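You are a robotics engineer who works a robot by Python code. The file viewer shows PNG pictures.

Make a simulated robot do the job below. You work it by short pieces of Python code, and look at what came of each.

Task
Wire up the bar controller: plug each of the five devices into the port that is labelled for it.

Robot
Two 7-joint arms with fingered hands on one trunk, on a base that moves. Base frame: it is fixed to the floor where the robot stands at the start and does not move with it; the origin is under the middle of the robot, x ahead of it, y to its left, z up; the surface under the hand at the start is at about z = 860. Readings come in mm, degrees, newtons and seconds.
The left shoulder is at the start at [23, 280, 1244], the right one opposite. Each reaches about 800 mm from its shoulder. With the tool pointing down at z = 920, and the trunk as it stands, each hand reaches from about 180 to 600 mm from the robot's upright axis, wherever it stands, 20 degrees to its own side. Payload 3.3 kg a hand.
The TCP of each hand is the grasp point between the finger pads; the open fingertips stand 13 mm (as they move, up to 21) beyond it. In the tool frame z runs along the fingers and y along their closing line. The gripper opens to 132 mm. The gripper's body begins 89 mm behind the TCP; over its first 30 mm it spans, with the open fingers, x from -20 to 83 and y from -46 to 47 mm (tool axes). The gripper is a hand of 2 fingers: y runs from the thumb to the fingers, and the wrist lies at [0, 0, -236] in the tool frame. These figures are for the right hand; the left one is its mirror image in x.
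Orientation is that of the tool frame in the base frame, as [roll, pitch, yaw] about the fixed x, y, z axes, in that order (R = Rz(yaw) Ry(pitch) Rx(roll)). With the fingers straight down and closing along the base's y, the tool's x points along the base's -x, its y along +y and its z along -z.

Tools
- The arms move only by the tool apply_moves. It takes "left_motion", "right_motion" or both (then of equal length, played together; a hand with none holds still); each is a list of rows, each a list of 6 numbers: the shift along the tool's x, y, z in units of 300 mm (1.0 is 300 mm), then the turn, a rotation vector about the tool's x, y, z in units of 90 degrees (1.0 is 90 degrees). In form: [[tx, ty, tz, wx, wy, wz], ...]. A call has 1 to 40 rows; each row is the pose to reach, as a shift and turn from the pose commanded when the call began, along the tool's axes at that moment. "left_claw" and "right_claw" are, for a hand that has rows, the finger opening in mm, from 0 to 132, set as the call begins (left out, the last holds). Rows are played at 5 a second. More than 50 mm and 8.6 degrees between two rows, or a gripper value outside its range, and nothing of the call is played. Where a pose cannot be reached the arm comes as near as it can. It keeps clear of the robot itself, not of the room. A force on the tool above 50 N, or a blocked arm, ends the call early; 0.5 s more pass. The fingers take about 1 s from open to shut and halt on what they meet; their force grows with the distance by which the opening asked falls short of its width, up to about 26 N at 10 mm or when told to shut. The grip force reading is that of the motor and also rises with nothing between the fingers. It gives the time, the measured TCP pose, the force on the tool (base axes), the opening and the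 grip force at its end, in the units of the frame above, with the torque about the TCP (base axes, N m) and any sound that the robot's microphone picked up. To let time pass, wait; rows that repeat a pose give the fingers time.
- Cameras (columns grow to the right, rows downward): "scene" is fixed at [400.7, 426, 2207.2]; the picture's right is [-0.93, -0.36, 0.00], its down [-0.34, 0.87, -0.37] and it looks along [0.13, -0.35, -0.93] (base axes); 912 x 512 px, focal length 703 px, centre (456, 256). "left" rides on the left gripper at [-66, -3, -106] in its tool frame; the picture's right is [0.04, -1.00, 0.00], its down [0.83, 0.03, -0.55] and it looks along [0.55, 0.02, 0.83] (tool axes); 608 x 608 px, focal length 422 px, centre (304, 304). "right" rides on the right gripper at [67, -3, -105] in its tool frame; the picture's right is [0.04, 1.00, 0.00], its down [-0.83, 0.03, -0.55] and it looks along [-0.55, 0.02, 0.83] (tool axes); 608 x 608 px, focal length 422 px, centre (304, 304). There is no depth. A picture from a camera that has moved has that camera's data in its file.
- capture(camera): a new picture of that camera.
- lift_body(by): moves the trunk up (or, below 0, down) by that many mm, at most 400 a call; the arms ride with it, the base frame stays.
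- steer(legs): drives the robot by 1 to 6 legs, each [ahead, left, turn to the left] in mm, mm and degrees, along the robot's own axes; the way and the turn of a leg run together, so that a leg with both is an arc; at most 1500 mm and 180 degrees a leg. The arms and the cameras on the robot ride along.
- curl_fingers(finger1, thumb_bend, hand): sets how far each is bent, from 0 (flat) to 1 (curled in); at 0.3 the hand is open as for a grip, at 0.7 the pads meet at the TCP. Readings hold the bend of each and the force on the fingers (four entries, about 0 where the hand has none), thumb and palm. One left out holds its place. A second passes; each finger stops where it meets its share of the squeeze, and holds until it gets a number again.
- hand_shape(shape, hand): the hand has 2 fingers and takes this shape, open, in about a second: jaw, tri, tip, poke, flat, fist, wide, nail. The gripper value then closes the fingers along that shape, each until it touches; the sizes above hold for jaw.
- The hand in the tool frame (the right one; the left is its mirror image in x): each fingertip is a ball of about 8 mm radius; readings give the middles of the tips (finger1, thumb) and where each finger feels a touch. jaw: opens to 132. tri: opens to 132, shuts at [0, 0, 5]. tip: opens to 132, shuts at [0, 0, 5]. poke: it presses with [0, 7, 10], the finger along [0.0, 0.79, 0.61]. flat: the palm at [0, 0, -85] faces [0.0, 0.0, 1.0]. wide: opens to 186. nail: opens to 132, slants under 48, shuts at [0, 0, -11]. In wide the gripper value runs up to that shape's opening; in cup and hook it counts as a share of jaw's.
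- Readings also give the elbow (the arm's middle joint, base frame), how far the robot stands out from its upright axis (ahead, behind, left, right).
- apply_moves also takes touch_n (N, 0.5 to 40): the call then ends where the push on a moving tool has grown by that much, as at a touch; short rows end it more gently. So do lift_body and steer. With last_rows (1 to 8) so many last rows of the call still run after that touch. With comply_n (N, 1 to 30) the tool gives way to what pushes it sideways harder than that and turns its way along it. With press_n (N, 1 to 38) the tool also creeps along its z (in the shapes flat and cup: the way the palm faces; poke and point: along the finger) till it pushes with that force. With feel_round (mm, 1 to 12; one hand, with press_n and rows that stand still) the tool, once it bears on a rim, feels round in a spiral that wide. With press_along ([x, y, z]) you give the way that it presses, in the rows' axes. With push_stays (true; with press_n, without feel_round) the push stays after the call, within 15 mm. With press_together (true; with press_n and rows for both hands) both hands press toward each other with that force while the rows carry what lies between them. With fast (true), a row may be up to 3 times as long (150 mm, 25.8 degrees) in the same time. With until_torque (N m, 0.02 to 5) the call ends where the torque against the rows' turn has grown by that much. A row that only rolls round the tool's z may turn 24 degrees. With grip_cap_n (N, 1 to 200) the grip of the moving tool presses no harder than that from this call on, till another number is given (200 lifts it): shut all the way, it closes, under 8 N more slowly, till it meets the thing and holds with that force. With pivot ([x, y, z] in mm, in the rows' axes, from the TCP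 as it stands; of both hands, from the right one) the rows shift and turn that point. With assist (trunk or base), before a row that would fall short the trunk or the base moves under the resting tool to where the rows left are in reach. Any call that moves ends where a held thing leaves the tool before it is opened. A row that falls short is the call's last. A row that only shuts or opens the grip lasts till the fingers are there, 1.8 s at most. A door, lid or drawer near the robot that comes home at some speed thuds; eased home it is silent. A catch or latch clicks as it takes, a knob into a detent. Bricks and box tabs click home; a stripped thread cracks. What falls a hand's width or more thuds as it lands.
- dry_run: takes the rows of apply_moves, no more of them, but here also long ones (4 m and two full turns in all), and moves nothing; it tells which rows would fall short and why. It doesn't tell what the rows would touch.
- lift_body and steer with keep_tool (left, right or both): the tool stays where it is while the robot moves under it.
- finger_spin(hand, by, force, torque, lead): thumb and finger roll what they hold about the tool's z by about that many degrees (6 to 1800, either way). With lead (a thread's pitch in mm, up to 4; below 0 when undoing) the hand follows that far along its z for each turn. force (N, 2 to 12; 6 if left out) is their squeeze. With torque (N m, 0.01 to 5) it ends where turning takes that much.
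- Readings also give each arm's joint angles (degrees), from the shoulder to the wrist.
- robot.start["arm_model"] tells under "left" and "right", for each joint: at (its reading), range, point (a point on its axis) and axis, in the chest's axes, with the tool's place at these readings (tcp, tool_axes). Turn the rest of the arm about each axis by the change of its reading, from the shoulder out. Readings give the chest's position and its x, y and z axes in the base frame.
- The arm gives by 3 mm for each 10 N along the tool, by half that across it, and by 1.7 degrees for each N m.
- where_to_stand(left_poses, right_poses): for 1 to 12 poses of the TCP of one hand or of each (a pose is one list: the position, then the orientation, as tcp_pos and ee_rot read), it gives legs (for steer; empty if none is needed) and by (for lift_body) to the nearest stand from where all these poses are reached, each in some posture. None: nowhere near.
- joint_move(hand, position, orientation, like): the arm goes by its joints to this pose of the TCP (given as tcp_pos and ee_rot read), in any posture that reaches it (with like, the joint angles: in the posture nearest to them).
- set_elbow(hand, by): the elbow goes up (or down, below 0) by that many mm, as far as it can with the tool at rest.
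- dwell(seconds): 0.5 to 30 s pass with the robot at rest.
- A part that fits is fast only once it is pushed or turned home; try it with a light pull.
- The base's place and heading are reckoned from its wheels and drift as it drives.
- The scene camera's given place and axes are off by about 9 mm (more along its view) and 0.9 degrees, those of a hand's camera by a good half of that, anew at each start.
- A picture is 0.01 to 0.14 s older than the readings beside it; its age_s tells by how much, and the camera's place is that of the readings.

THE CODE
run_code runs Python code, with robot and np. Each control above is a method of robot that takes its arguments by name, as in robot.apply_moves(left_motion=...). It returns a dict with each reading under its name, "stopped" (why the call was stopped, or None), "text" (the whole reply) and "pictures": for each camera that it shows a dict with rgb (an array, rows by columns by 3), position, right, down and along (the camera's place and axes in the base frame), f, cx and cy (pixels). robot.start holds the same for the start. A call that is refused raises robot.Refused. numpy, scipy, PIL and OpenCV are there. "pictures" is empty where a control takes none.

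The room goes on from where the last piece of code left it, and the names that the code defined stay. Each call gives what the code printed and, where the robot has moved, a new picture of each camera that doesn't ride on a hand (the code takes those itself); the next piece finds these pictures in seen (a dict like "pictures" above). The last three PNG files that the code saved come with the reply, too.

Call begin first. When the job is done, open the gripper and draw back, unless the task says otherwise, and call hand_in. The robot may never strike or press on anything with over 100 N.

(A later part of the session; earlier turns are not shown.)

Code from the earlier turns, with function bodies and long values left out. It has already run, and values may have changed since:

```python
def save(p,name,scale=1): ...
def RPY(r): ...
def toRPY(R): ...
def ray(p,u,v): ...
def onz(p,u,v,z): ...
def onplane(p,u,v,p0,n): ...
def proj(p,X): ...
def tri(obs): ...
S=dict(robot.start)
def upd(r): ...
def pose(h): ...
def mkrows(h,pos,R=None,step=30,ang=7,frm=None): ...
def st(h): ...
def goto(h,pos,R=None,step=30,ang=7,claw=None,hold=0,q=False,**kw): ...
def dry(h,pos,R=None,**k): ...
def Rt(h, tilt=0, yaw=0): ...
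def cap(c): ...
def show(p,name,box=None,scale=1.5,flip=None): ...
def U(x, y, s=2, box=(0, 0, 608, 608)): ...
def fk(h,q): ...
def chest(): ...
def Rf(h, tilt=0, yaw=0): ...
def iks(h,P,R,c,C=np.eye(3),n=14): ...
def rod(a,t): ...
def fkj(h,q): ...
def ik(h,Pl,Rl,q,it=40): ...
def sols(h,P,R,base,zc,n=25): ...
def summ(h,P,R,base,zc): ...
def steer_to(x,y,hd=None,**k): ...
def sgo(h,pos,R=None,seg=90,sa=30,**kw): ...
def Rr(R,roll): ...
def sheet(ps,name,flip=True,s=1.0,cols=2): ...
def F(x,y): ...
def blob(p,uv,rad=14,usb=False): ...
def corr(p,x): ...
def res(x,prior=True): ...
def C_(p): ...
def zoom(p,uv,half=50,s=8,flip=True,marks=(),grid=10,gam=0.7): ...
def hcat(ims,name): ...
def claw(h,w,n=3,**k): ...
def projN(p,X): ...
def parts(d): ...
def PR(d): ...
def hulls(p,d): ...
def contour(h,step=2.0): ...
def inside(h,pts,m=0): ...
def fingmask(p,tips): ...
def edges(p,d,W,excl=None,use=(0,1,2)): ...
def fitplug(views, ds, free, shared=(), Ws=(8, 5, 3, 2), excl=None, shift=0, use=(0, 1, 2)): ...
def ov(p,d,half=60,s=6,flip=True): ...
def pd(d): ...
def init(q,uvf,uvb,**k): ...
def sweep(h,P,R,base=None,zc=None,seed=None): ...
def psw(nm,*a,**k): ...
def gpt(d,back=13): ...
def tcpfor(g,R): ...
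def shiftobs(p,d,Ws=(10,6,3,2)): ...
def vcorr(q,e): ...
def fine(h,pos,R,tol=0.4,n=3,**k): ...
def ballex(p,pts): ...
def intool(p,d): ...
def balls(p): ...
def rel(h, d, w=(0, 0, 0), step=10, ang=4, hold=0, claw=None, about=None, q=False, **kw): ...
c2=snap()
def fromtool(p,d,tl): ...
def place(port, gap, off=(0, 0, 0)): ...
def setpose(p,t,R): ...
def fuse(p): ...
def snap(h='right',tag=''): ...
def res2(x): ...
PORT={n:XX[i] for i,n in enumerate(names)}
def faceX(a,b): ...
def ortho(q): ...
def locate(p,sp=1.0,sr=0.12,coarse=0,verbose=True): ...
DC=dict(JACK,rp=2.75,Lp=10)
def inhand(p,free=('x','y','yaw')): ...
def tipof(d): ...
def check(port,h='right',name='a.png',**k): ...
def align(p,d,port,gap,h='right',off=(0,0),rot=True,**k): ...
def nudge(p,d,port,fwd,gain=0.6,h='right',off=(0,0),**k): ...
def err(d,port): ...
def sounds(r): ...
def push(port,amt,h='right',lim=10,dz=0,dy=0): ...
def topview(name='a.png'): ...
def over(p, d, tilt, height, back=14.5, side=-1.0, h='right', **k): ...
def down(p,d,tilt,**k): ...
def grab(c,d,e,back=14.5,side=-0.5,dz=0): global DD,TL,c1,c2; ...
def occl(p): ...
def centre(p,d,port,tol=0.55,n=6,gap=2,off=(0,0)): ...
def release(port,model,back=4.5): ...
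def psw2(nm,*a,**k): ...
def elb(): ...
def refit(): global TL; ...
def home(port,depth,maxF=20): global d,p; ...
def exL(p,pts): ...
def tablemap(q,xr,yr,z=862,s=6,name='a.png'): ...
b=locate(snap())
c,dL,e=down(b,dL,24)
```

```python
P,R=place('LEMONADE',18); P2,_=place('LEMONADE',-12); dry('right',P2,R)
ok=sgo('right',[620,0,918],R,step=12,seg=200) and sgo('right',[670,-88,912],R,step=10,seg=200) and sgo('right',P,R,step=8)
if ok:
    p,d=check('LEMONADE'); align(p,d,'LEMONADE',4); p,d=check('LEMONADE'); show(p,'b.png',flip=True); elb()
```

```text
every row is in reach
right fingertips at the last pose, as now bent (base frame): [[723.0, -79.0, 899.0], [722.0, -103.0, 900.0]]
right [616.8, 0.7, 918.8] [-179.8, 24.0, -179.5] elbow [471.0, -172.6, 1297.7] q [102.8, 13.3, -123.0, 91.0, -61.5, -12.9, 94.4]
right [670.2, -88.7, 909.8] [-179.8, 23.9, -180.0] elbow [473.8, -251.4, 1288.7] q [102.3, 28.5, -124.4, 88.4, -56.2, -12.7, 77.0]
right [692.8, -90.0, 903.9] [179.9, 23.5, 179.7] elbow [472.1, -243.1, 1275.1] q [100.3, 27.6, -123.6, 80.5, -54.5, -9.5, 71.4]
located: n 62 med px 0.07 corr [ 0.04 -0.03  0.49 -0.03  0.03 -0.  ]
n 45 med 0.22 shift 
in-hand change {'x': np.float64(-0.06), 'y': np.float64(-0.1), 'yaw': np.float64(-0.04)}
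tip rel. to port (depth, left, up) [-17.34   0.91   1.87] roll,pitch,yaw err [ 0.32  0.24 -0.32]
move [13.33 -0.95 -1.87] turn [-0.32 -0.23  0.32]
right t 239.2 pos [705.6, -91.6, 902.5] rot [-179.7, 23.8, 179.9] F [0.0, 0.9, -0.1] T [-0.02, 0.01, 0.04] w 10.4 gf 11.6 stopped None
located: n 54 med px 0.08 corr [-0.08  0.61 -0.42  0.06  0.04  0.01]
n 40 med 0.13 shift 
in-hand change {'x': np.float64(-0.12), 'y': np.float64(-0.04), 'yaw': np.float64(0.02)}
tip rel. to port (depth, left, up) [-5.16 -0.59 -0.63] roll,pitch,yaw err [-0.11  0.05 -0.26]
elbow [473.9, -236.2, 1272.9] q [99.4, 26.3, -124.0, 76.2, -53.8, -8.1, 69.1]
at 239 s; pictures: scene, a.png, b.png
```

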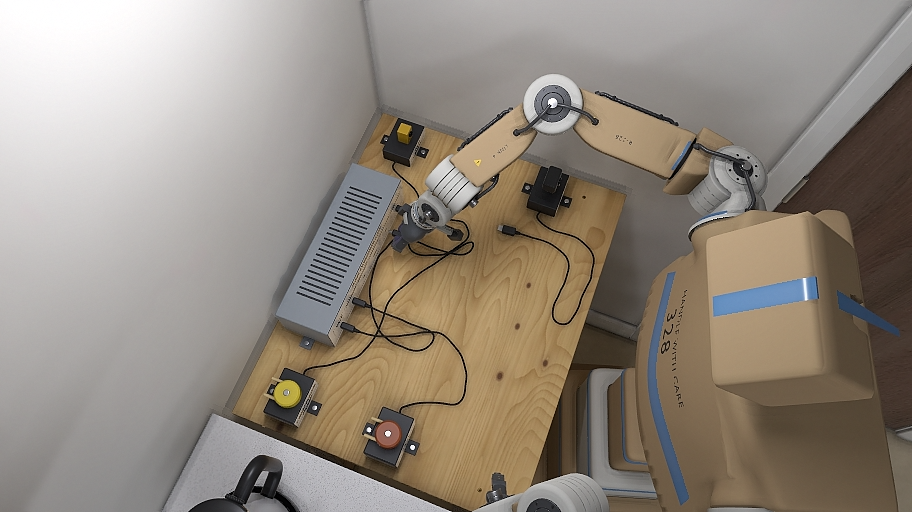

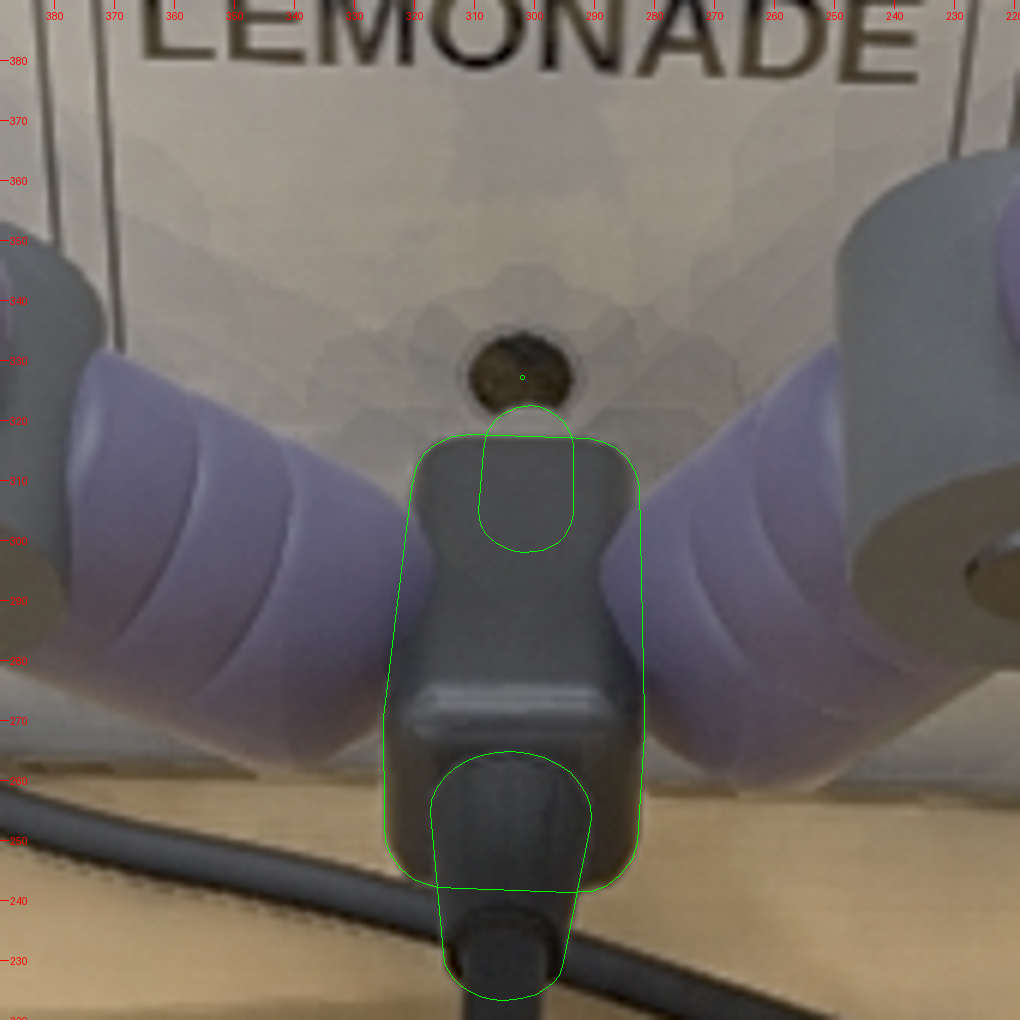

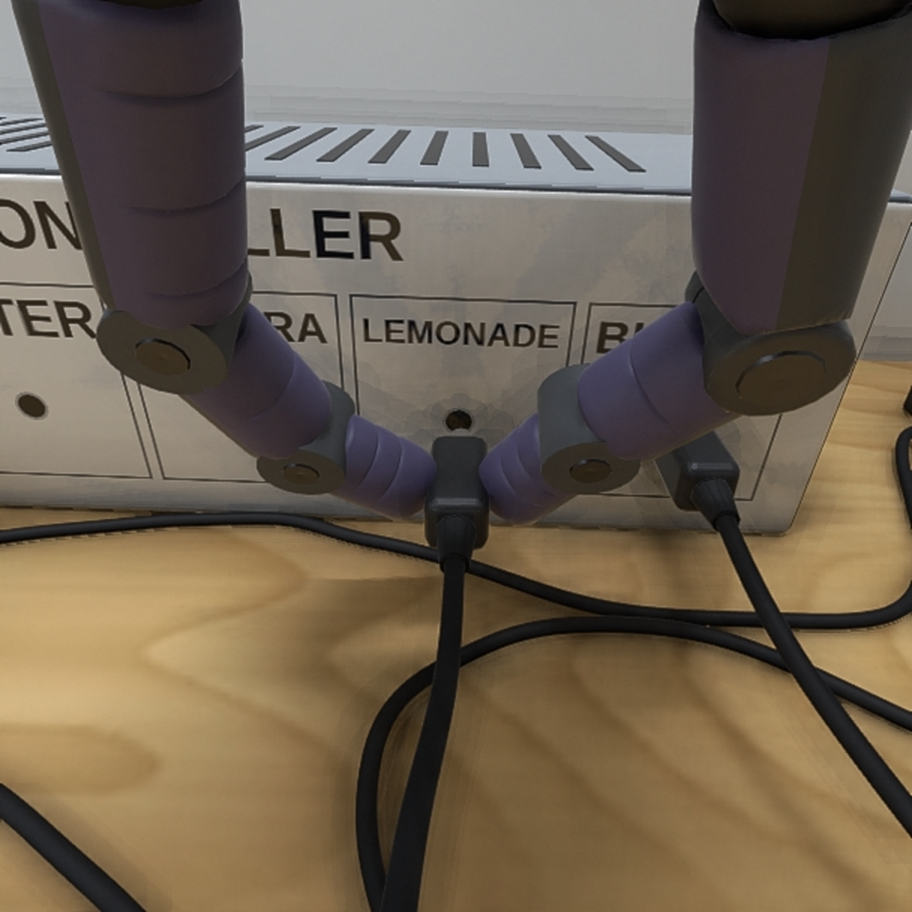

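```python
p,d=centre(p,d,'LEMONADE',off=(0,0.3))
e=err(d,'LEMONADE')
if np.hypot(e[1],e[2]-0.3)<0.8:
    r=nudge(p,d,'LEMONADE',6,gain=0.5,step=0.7,touch_n=5); print(sounds(r)); p,d=check('LEMONADE',name='b.png')
    if err(d,'LEMONADE')[0]>2.5:
        S.pop('heard',None); home('LEMONADE',9.7)
```

```text
move [2.53 0.4  0.65]
located: n 54 med px 0.09 corr [-0.3   0.52  1.26  0.07  0.04  0.01]
n 46 med 0.24 shift 
in-hand change {'x': np.float64(-0.13), 'y': np.float64(-0.02), 'yaw': np.float64(0.08)}
tip rel. to port (depth, left, up) [-2.63 -0.73  0.3 ] roll,pitch,yaw err [-0.1   0.03 -0.19]
move [ 0.51  0.51 -0.  ]
located: n 54 med px 0.1 corr [ 0.45 -0.09 -0.23  0.07  0.05  0.03]
n 43 med 0.24 shift 
in-hand change {'x': np.float64(-0.14), 'y': np.float64(-0.06), 'yaw': np.float64(-0.02)}
tip rel. to port (depth, left, up) [-2.12 -0.02 -0.03] roll,pitch,yaw err [-0.12  0.01 -0.28]
move [ 6.   -0.01  0.02]
right t 244.2 pos [713.0, -89.6, 902.5] rot [-179.6, 23.6, -180.0] F [-4.0, -1.0, 1.0] T [-0.04, 0.06, -0.02] w 11.0 gf 26.0 stopped None
[]
located: n 46 med px 0.09 corr [ 0.44  0.02  0.33  0.04  0.06 -0.  ]
n 42 med 0.25 shift 
in-hand change {'x': np.float64(0.06), 'y': np.float64(-0.3), 'yaw': np.float64(-0.68)}
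tip rel. to port (depth, left, up) [3.99 0.04 0.25] roll,pitch,yaw err [-0.15  0.18 -0.94]
right t 246.6 pos [717.5, -90.5, 902.9] rot [-179.6, 23.4, -179.9] F [-12.1, -0.2, 1.0] T [0.01, 0.04, 0.0] w 11.2 gf 25.6 stopped None
[23.7, 0.0, 0.0, 0.1, 23.9, 0.0] [] ['left_mean force', 'right_mean force', 'right_touch', "right joints allow a turn about the tool's z of"]
located: n 46 med px 0.1 corr [-0.08  0.03  0.31  0.03  0.08 -0.01]
n 36 med 0.12 shift 
in-hand change {'x': np.float64(-0.06), 'y': np.float64(-0.13), 'yaw': np.float64(-0.09)}
tip rel. to port (depth, left, up) [7.27 0.07 0.39] roll,pitch,yaw err [-0.16  0.44 -0.21]
elbow [476.5, -232.0, 1265.1] q [97.8, 25.1, -121.9, 69.8, -54.7, -5.8, 64.8]
right t 248.4 pos [720.8, -91.8, 902.4] rot [-179.6, 23.4, -179.9] F [-10.9, -0.9, 1.3] T [0.01, 0.02, -0.03] w 11.2 gf 25.1 stopped None
[23.5, 0.1, 0.0, 0.0, 24.3, 0.0] ['heard: snap'] ['left_mean force', 'right_mean force', 'right_touch', "right joints allow a turn about the tool's z of", 'heard']
located: n 45 med px 0.09 corr [ 0.89  0.29 -0.45 -0.03  0.12 -0.02]
n 40 med 0.13 shift 
in-hand change {'x': np.float64(-0.36), 'y': np.float64(-0.0), 'yaw': np.float64(0.24)}
tip rel. to port (depth, left, up) [10.77  0.24 -0.28] roll,pitch,yaw err [-0.22  0.43  0.1 ]
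elbow [477.6, -232.4, 1263.5] q [97.5, 24.6, -121.9, 68.4, -54.4, -5.3, 64.1]
HEARD
at 248 s; pictures: scene, b.png, a.png
```

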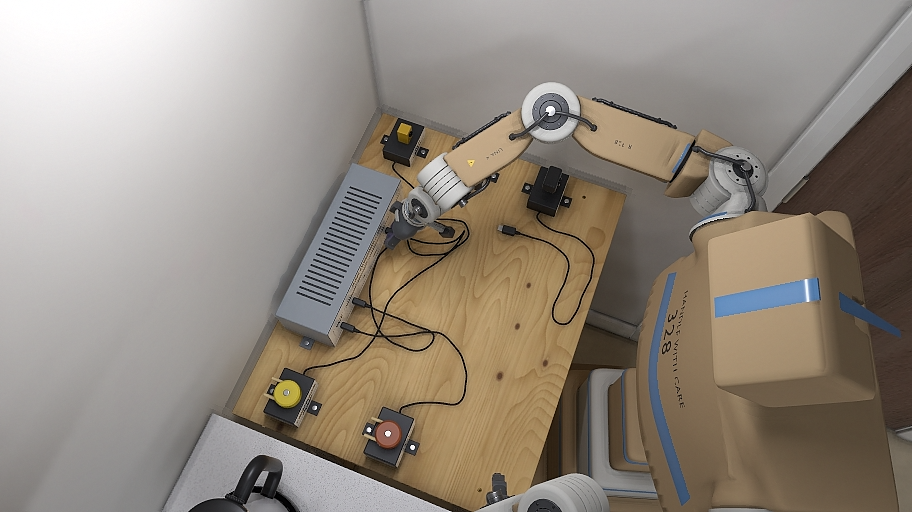

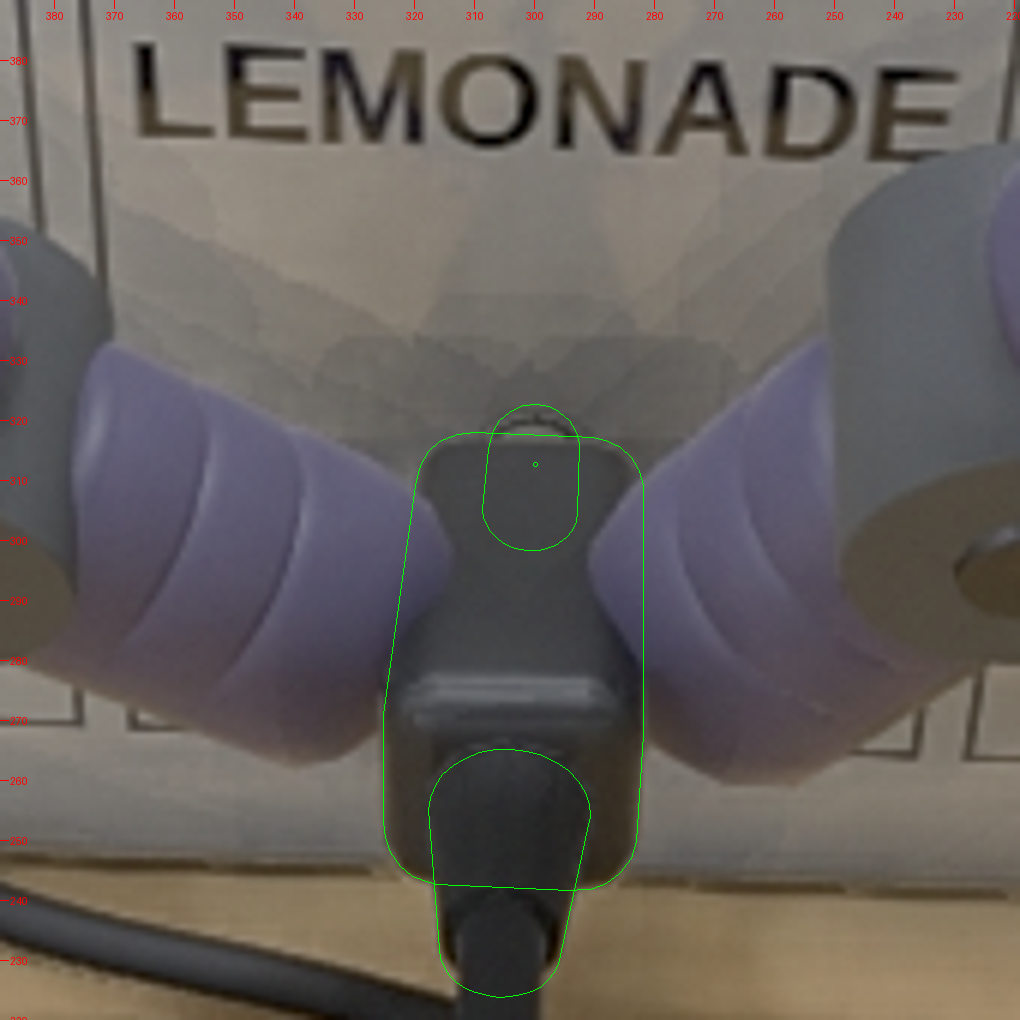

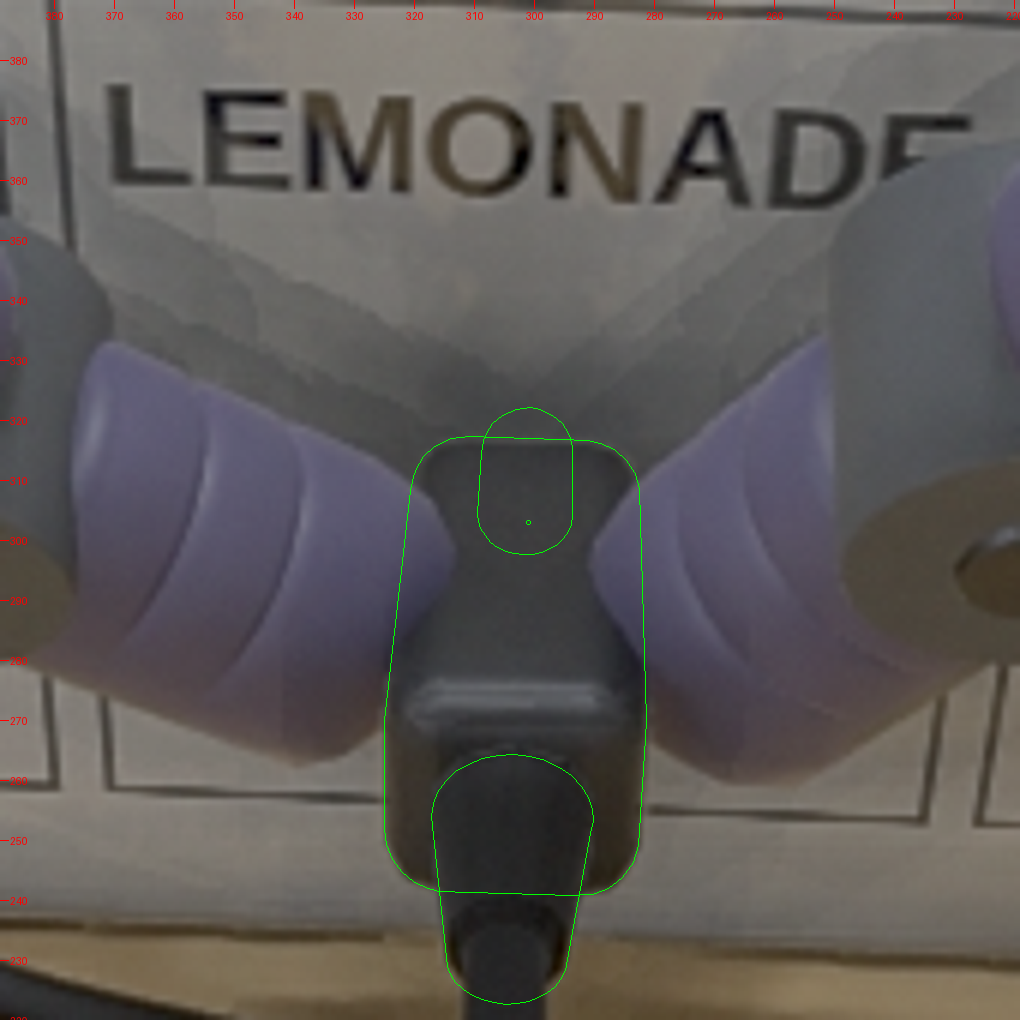

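```python
release('LEMONADE',DC,back=4)
sgo('right',[700,-37,935],Rt('right',30,0))
sgo('right',[712,-37,897],Rt('right',36,0),step=8,touch_n=4)
u1=locate(snap()); zoom(u1,proj(C_(u1),PORT['CAMERA']),40,12,gam=0.5).save('c.png')
```

```text
right t 249.5 pos [720.3, -91.9, 902.6] rot [-179.8, 23.6, -179.9] F [-2.8, -0.2, -1.8] T [-0.03, 0.04, -0.01] w 11.3 gf 26.3 stopped None
claw 23 21.2 [[0.0, 18.9, 4.8], [0.5, -20.8, 5.0]] [0.63, 0.64] gf 0.0 [0.0, 0.0, 0.0, 0.0, 0.0, 0.0] None
right t 252.7 pos [709.1, -90.9, 931.1] rot [-179.7, 23.7, 180.0] F [0.0, 0.1, -0.1] T [-0.03, 0.0, 0.0] w 21.2 gf 0.1 stopped None
located: n 52 med px 0.09 corr [-0.15 -0.41  0.49  0.02 -0.01 -0.03]
n 88 med 0.25 shift 
gap -0.7576482571676024 0.08441780080545414
right [698.8, -38.3, 935.4] [179.8, 30.0, -180.0] elbow [475.2, -211.6, 1279.1] q [100.3, 21.5, -117.5, 80.5, -60.5, -16.8, 76.4]
right [711.5, -37.0, 897.6] [-179.8, 35.9, -179.8] elbow [479.0, -205.1, 1250.8] q [94.4, 20.1, -120.1, 78.6, -53.8, -26.4, 75.8]
located: n 88 med px 0.09 corr [ 0.59  0.3   0.82  0.08  0.1  -0.04]
at 256 s; pictures: scene, a.png, b.png, c.png
```

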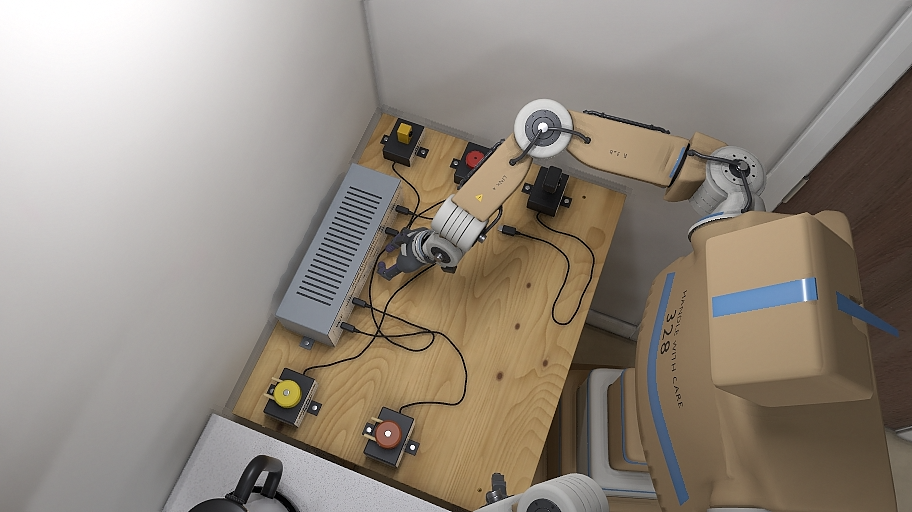

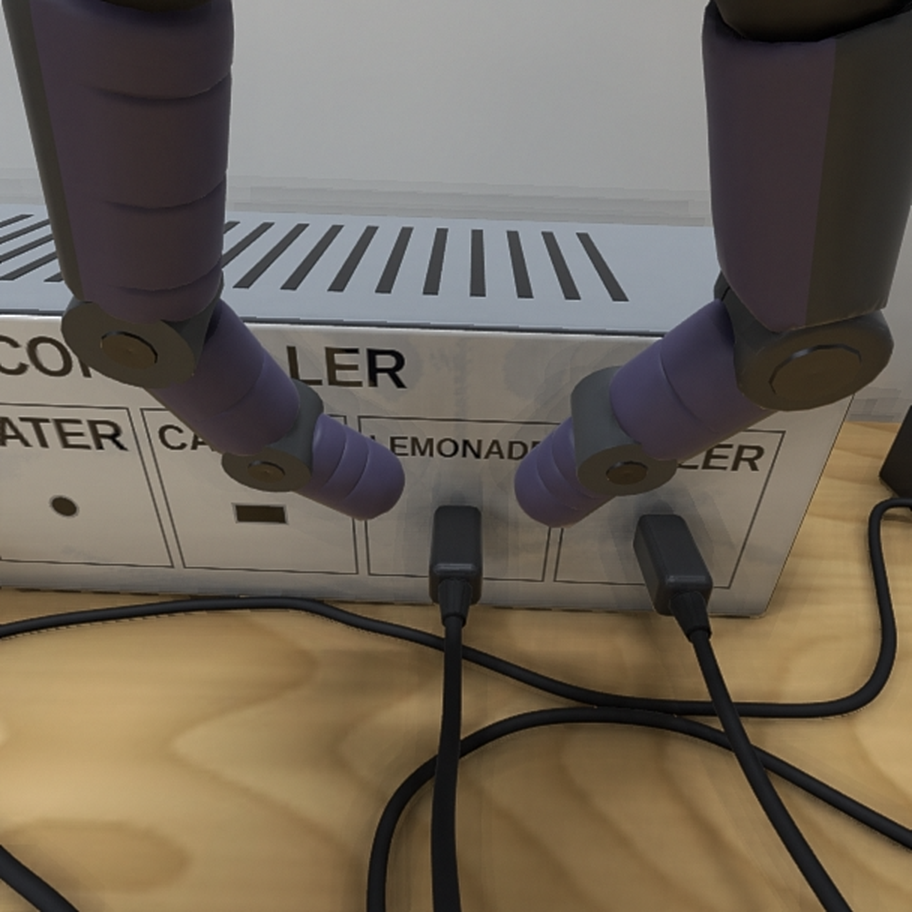

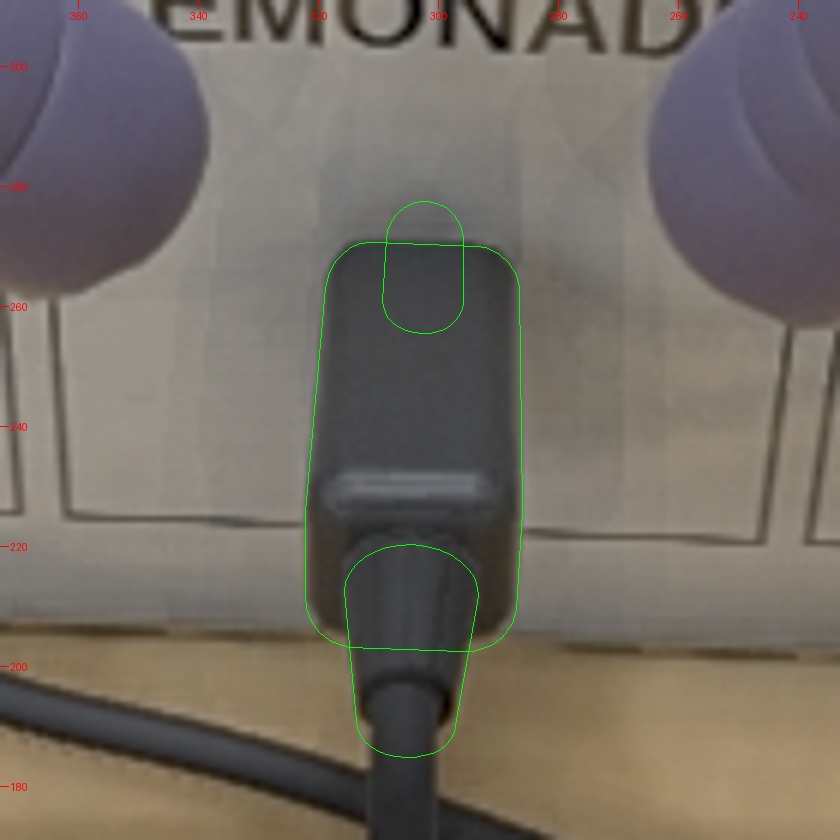

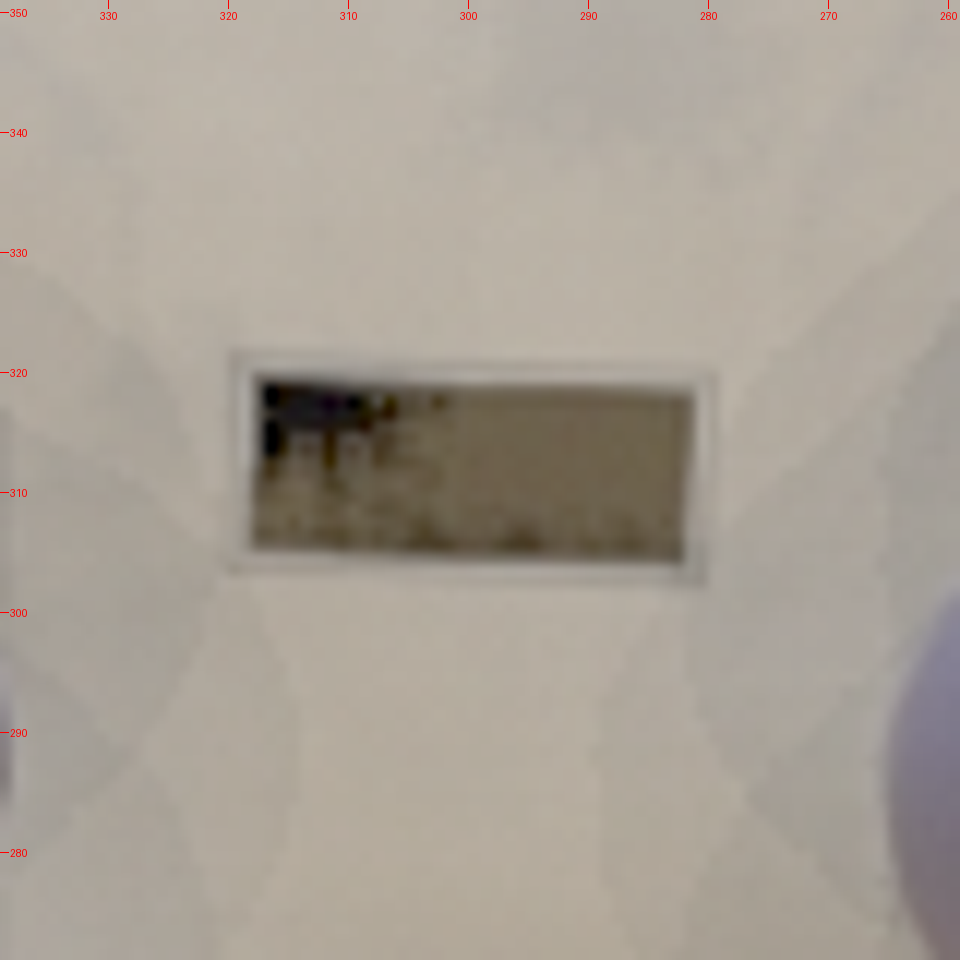

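```python
sgo('right',[690,-37,950],Rt('right',28,0))
sgo('right',[560,-60,980],Rt('right',10,-20))
UV=[]
for P,R in [([500,-110,930],Rr(Rt('right',10,-30),-12)),([505,-150,915],Rr(Rt('right',0,-25),-28))]:
    if sgo('right',P,R,seg=35,sa=10): UV.append(snap())
sheet(UV,'a.png',s=1.3)
for base,zc,t in [((-50,170,0),1245,22),((-60,220,0),1245,22),((-80,200,0),1200,22),((-40,200,10),1245,22),((-40,240,10),1245,22)]:
    print(base,zc,t); psw2('pU','right',[503,-192,874],Rt('right',t,3),base,zc); psw2('hover','right',[503,-192,930],Rt('right',t,3),base,zc); psw2('mid','right',[520,-90,920],Rt('right',t,0),base,zc)
```

```text
right [689.7, -35.9, 950.9] [179.8, 28.2, 180.0] elbow [470.6, -211.8, 1290.9] q [102.6, 21.4, -116.4, 81.8, -63.4, -13.9, 77.7]
right [561.6, -60.0, 979.4] [179.8, 10.1, 160.2] elbow [461.2, -231.9, 1343.0] q [113.3, 24.3, -116.5, 101.8, -73.2, 6.9, 112.2]
right [502.0, -111.2, 929.8] [-168.8, 15.7, 152.7] elbow [460.5, -189.3, 1332.5] q [111.8, 15.8, -127.1, 112.8, -73.2, 4.7, 137.0]
right [505.2, -152.3, 914.1] [-154.2, 11.3, 157.9] elbow [464.7, -173.8, 1309.6] q [107.4, 11.7, -132.8, 99.4, -77.2, 14.6, 121.2]
(-50, 170, 0) 1245 22
   pU elbow y -244..-268 typ [ 222 -263 1250] [  96   36 -126   72  -42    0   37]
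   hover elbow y -250..-269 typ [ 214 -270 1285] [ 104   38 -126   76  -48    3   39]
   mid elbow y -169..-195 typ [ 251 -194 1279] [ 101   21 -124   71  -50    1   54]
(-60, 220, 0) 1245 22
   pU elbow y -208..-220 typ [ 206 -222 1242] [  94   38 -125   62  -40    7   29]
   hover elbow y -215..-215 typ [ 198 -231 1274] [ 102   40 -124   67  -48    8   29]
   mid elbow y -147..-161 typ [ 233 -168 1274] [ 100   26 -124   67  -49    4   46]
(-80, 200, 0) 1200 22
   pU elbow y -211..-226 typ [ 196 -225 1219] [  99   34 -124   60  -47   10   30]
   hover elbow y -213..-223 typ [ 190 -227 1253] [ 106   35 -125   62  -52   13   31]
   mid elbow y -142..-157 typ [ 220 -159 1251] [ 104   20 -125   60  -52   11   46]
(-40, 200, 10) 1245 22
   pU elbow y -267..-284 typ [ 233 -283 1251] [  98   61 -125   88  -44   -8   34]
   hover elbow y -277..-288 typ [ 223 -290 1277] [ 109   63 -125   92  -53   -6   35]
   mid elbow y -198..-232 typ [ 279 -221 1286] [ 106   45 -125   92  -53   -9   56]
(-40, 240, 10) 1245 22
   pU elbow y -243..-254 typ [ 219 -256 1248] [  98   65 -125   84  -43   -4   27]
   hover elbow y -252..-257 typ [ 208 -263 1272] [ 109   67 -125   88  -53   -3   28]
   mid elbow y -187..-212 typ [ 263 -207 1281] [ 106   51 -125   91  -52   -8   49]
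at 263 s; pictures: scene, a.png
```

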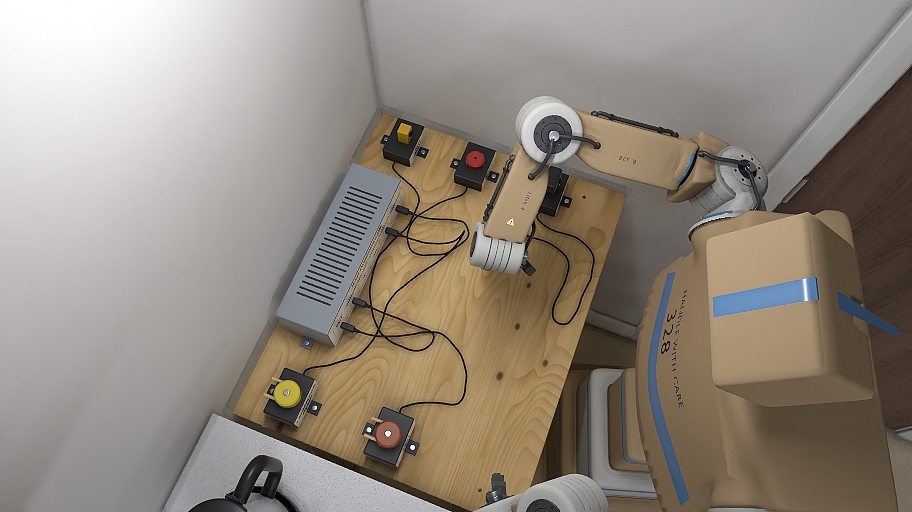

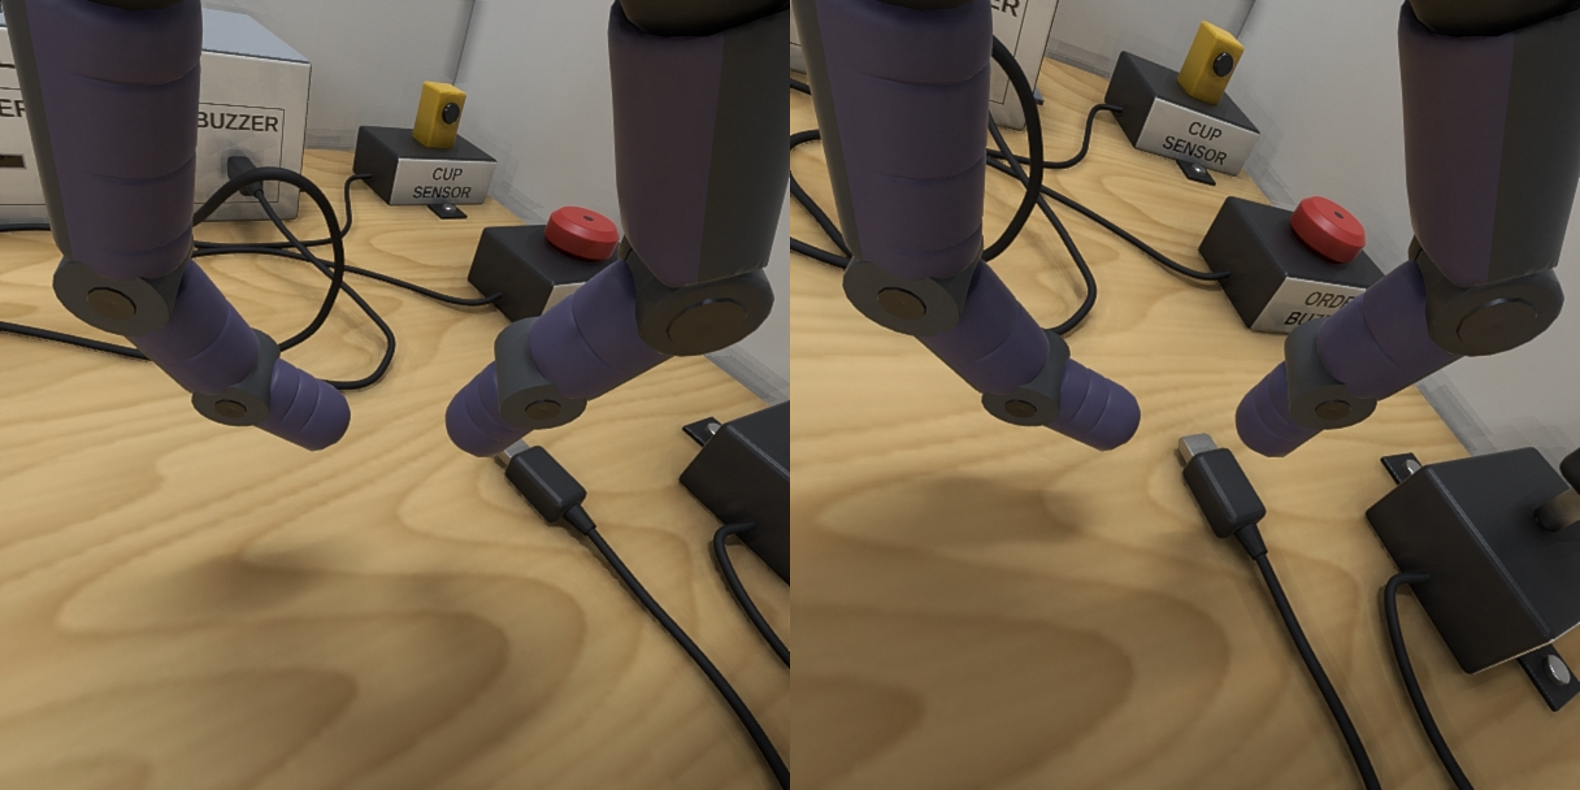

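```python
q0,q1=C_(UV[0]),C_(UV[1])
def G(x,y,i): return (608-(x-790*i)/1.3,608-y/1.3)
Xb,r_=tri([(q0,*G(590,529,0)),(q1,*G(1260,555,1))]); print('boot end',Xb,r_)
Xf=onz(q1,*G(1196,441,1),866); print(Xf)
USB=dict(L=28,W=17,H=10,rc=2.5,pw=12,ph=4.5,Lp=12,rb=3.9,rb2=2.75,Lb=10)
ax=Xf-Xb; ax[2]=0; ax/=np.linalg.norm(ax)
dU=dict(USB,x=Xf[0]-12*ax[0],y=Xf[1]-12*ax[1],z=865,roll=0,pitch=0,yaw=np.degrees(np.arctan2(ax[1],ax[0])))
dU,=fitplug([q0,q1],[dU],['x','y','yaw'],Ws=(10,6,4),excl=ballex,shift=1,use=(0,2))
dU,=fitplug([q0,q1],[dU],['x','y','yaw','L','W','H','rc','rb'],Ws=(4,3,2),excl=ballex,shift=1,use=(0,2)); pd(dU)
hcat([ov(q0,dU,65,6),ov(q1,dU,65,6)],'a.png')
print('device top corners',[onz(q1,*G(x,y,1),900) for x,y in[(1430,468),(1553,640),(1540,448)]],'bottom',[onz(q1,*G(x,y,1),860) for x,y in[(1368,517),(1470,672)]])
sc=seen['scene']
print('loop top',tri([(q0,*G(325,197,0)),(q1,*G(1015,68,1))]))
print('loop side',tri([(q0,*G(338,265,0)),(q1,*G(1036,165,1))]))
```

```text
boot end [ 480.2  -190.91  869.76] [[0.1, 0.0], [-0.1, -0.0]]
[ 525.44 -191.25  866.  ]
n 182 med 0.67 shift [[-0.3, 6.9], [-2.0, 8.9]]
n 102 med 0.17 shift [[-0.3, -0.1], [0.2, 0.2]]
{'L': 27.15, 'W': 9.58, 'H': 10.95, 'rc': -0.1, 'pw': 12.0, 'ph': 4.5, 'Lp': 12.0, 'rb': 6.56, 'rb2': 2.75, 'Lb': 10.0, 'x': 517.43, 'y': -190.57, 'z': 865.0, 'roll': 0.0, 'pitch': 0.0, 'yaw': 3.1}
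device top corners [array([ 484.67, -249.86,  900.  ]), array([ 427.26, -248.31,  900.  ]), array([ 484.78, -335.5 ,  900.  ])] bottom [array([ 486.89, -260.38,  860.  ]), array([ 426.7 , -262.32,  860.  ])]
loop top (array([ 564.09, -115.41,  952.17]), [[0.2, -0.5], [-0.4, 0.5]])
loop side (array([ 573.68, -128.4 ,  926.2 ]), [[-1.6, 2.9], [2.8, -3.2]])
at 263 s; pictures: a.png
```

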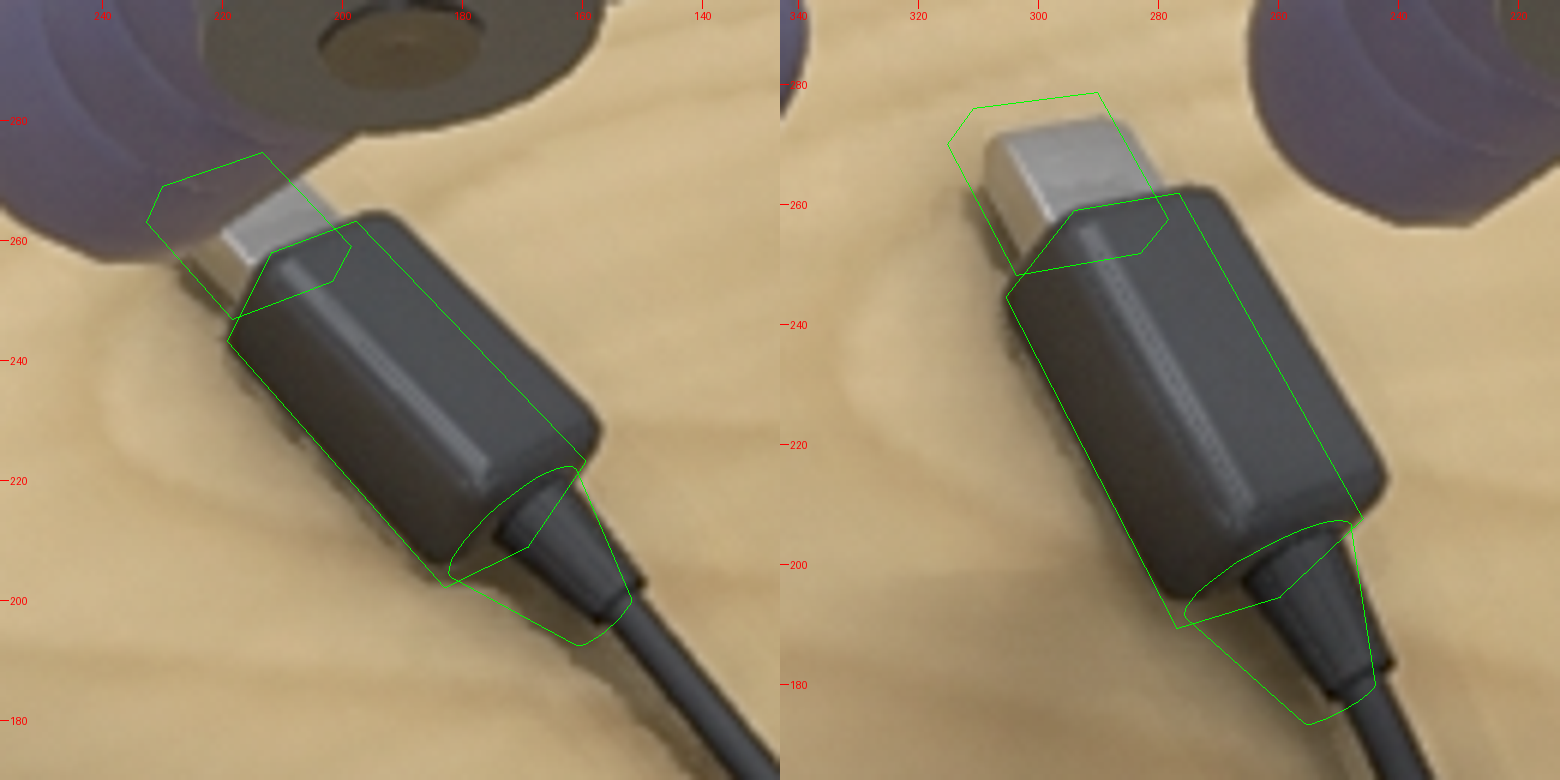

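```python
USB=dict(L=28,W=16,H=13,rc=3,pw=12,ph=4.5,Lp=12,rb=3.95,rb2=2.75,Lb=10)
a1=onz(q1,297,272,866.4); a2=onz(q1,246,180,866.4); print(a1,a2)
ax=a1-a2; ax/=np.linalg.norm(ax)
dU=dict(USB,x=a2[0]+38*ax[0],y=a2[1]+38*ax[1],z=866.4,roll=0,pitch=0,yaw=np.degrees(np.arctan2(ax[1],ax[0])))
dU,=fitplug([q0,q1],[dU],['x','y','yaw'],Ws=(6,4),excl=ballex,shift=1,use=(0,2))
dU,=fitplug([q0,q1],[dU],['x','y','yaw','L','W','H'],Ws=(4,3,2),excl=ballex,shift=1,use=(0,2)); pd(dU)
hcat([ov(q0,dU,65,6),ov(q1,dU,65,6)],'a.png')
```

```text
[ 526.98 -191.05  866.4 ] [ 480.78 -193.9   866.4 ]
n 183 med 0.17 shift [[-0.2, -0.2], [0.1, 0.3]]
n 186 med 0.14 shift [[-0.1, -0.2], [0.2, 0.0]]
{'L': 27.57, 'W': 16.52, 'H': 12.73, 'rc': 3.0, 'pw': 12.0, 'ph': 4.5, 'Lp': 12.0, 'rb': 3.95, 'rb2': 2.75, 'Lb': 10.0, 'x': 518.13, 'y': -190.81, 'z': 866.4, 'roll': 0.0, 'pitch': 0.0, 'yaw': 5.04}
at 263 s; pictures: a.png
```

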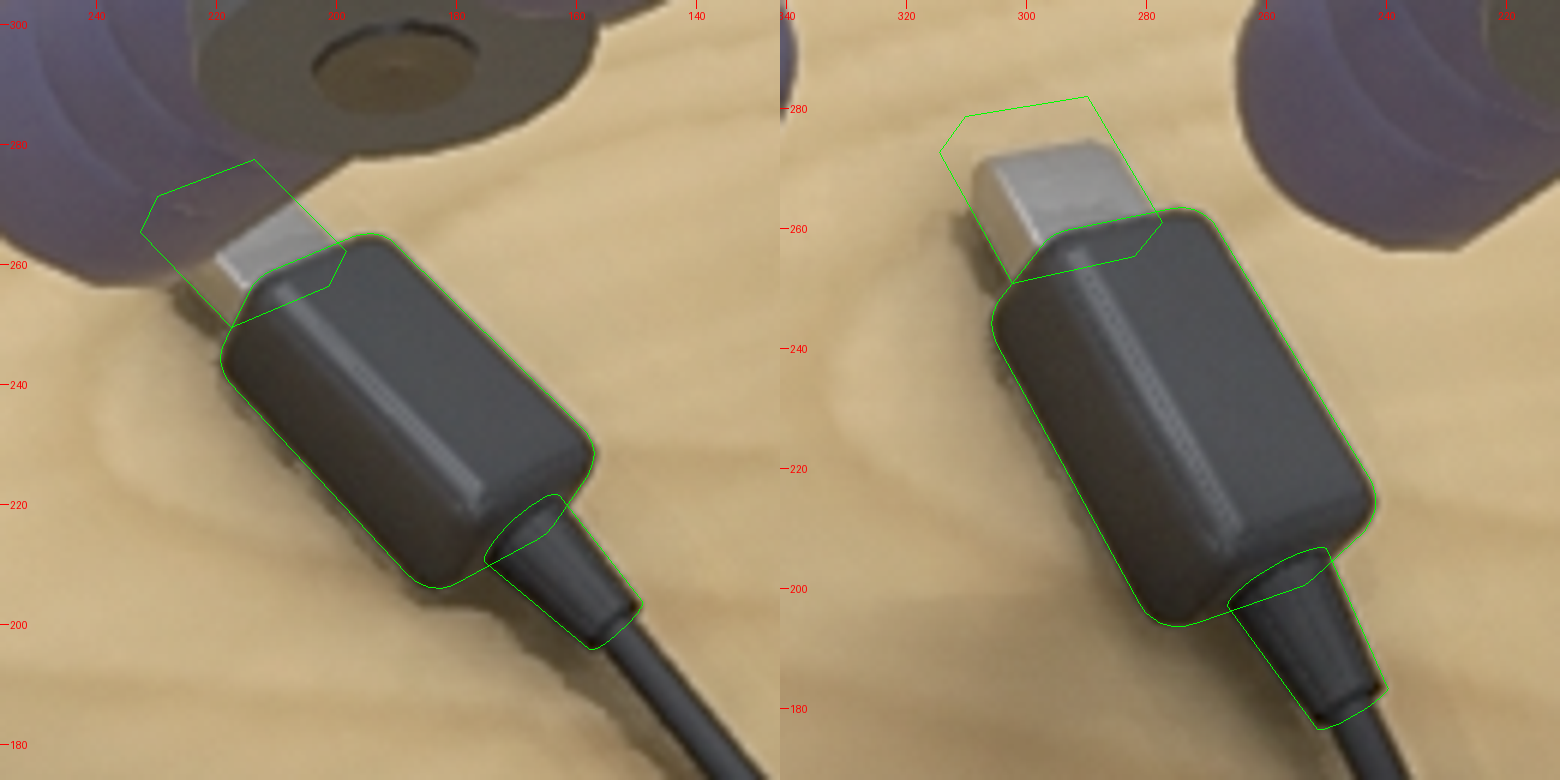

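```python
USB.update(L=27.6,W=16.7,H=12.9,rc=3.1,Lp=9); dU.update(USB)
sgo('right',[480,-110,960],Rr(Rt('right',10,-15),-10),seg=40)
sgo('right',[500,-50,1010],Rt('right',18,15),seg=40)
show(cap('left'),'a.png',flip=True)
steer_to(-20,80); elb()
```

```text
right [478.3, -108.9, 958.5] [-170.2, 12.6, 166.5] elbow [453.3, -211.3, 1358.2] q [117.9, 19.9, -124.2, 124.9, -72.0, 4.5, 130.0]
right [501.5, -49.1, 1009.8] [180.0, 18.2, -165.4] elbow [435.6, -256.3, 1385.3] q [125.5, 27.2, -119.0, 130.5, -65.4, -2.2, 101.8]
base [-24.4, 76.4, 17.2] None 269.3
elbow [335.7, -223.5, 1386.9] q [125.5, 27.2, -118.9, 130.6, -65.4, -2.2, 102.0]
at 269 s; pictures: scene, a.png
```

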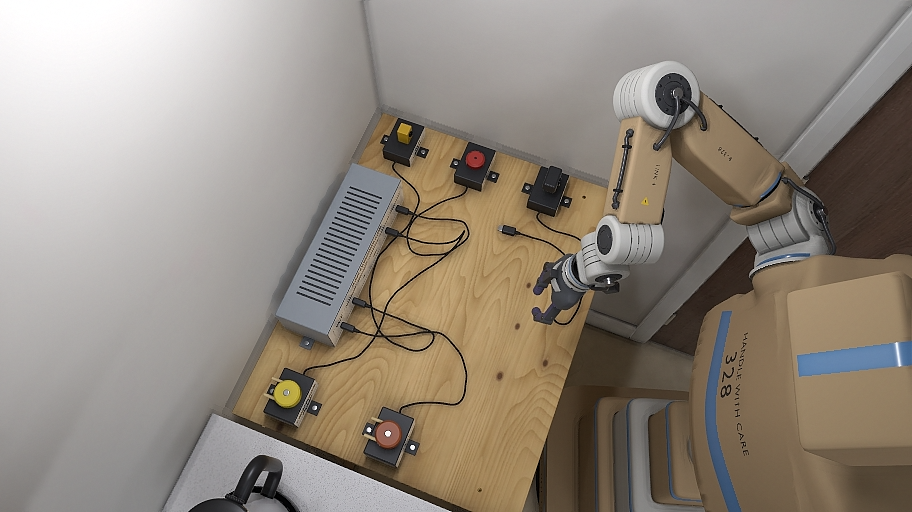

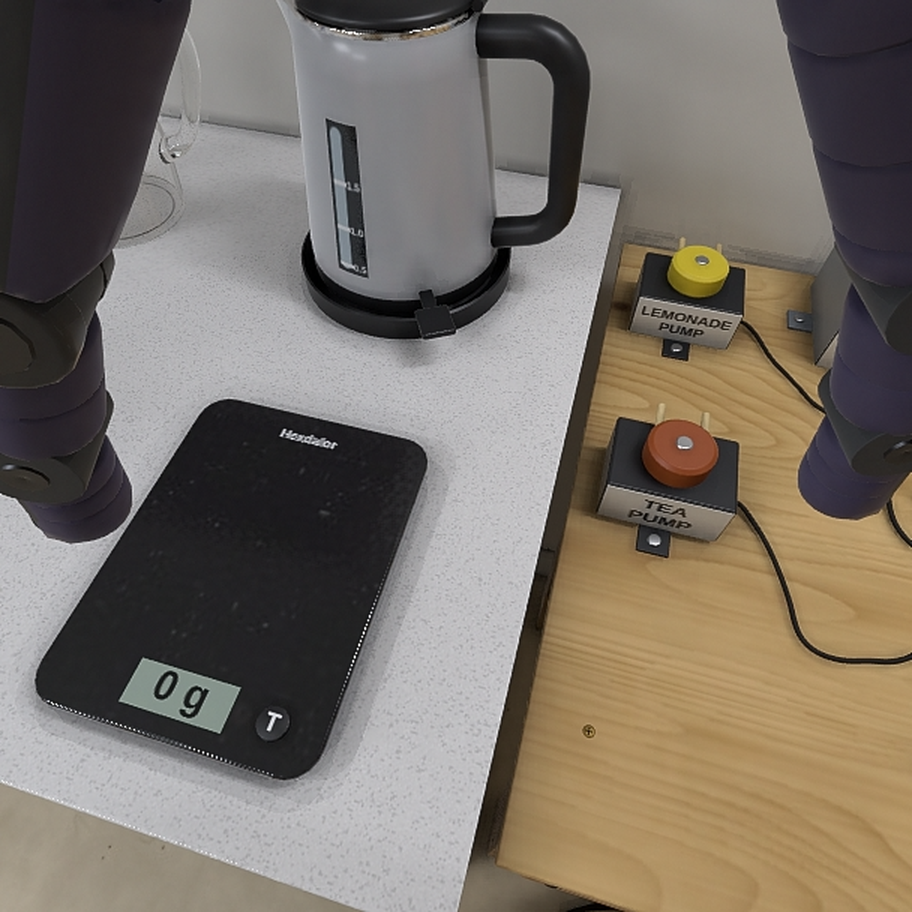

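```python
steer_to(-50,195,0); elb(); print(S['right_tcp_pos'],S['left_tcp_pos'])
claw('right',27)
R=Rt('right',22,dU['yaw'])
ok=sgo('right',[470,-150,970],R,seg=50) and sgo('right',tcpfor(gpt(dU,14.5)+[-5,5,65],R),R,seg=30)
a=locate(snap(),sp=6,sr=0.6,coarse=15); show(a,'a.png',flip=True); ov(C_(a),dU,80,5).save('b.png')
```

```text
base [-48.1, 195.0, -0.4] None 271.6
elbow [204.2, -197.2, 1388.1] q [125.5, 27.2, -118.9, 130.7, -65.4, -2.2, 102.0]
[323.8, -20.5, 1010.6] [310.1, 439.7, 1182.3]
claw 27 25.2 [[-0.2, 21.0, 5.9], [0.0, -22.2, 4.8]] [0.62, 0.62] gf 0.0 [0.0, 0.1, 0.0, 0.0, 0.1, 0.0] None
right [469.4, -152.4, 969.0] [-180.0, 22.3, -174.7] elbow [191.0, -273.4, 1311.3] q [110.8, 43.9, -122.1, 92.3, -54.8, -1.7, 42.9]
right [497.7, -186.1, 934.1] [180.0, 22.0, -174.8] elbow [201.2, -265.7, 1290.4] q [104.6, 42.3, -123.8, 78.8, -48.9, 2.5, 33.8]
located: n 94 med px 0.08 corr [ 3.64  0.84 -0.02 -0.02 -0.04  0.22]
at 278 s; pictures: scene, a.png, b.png
```

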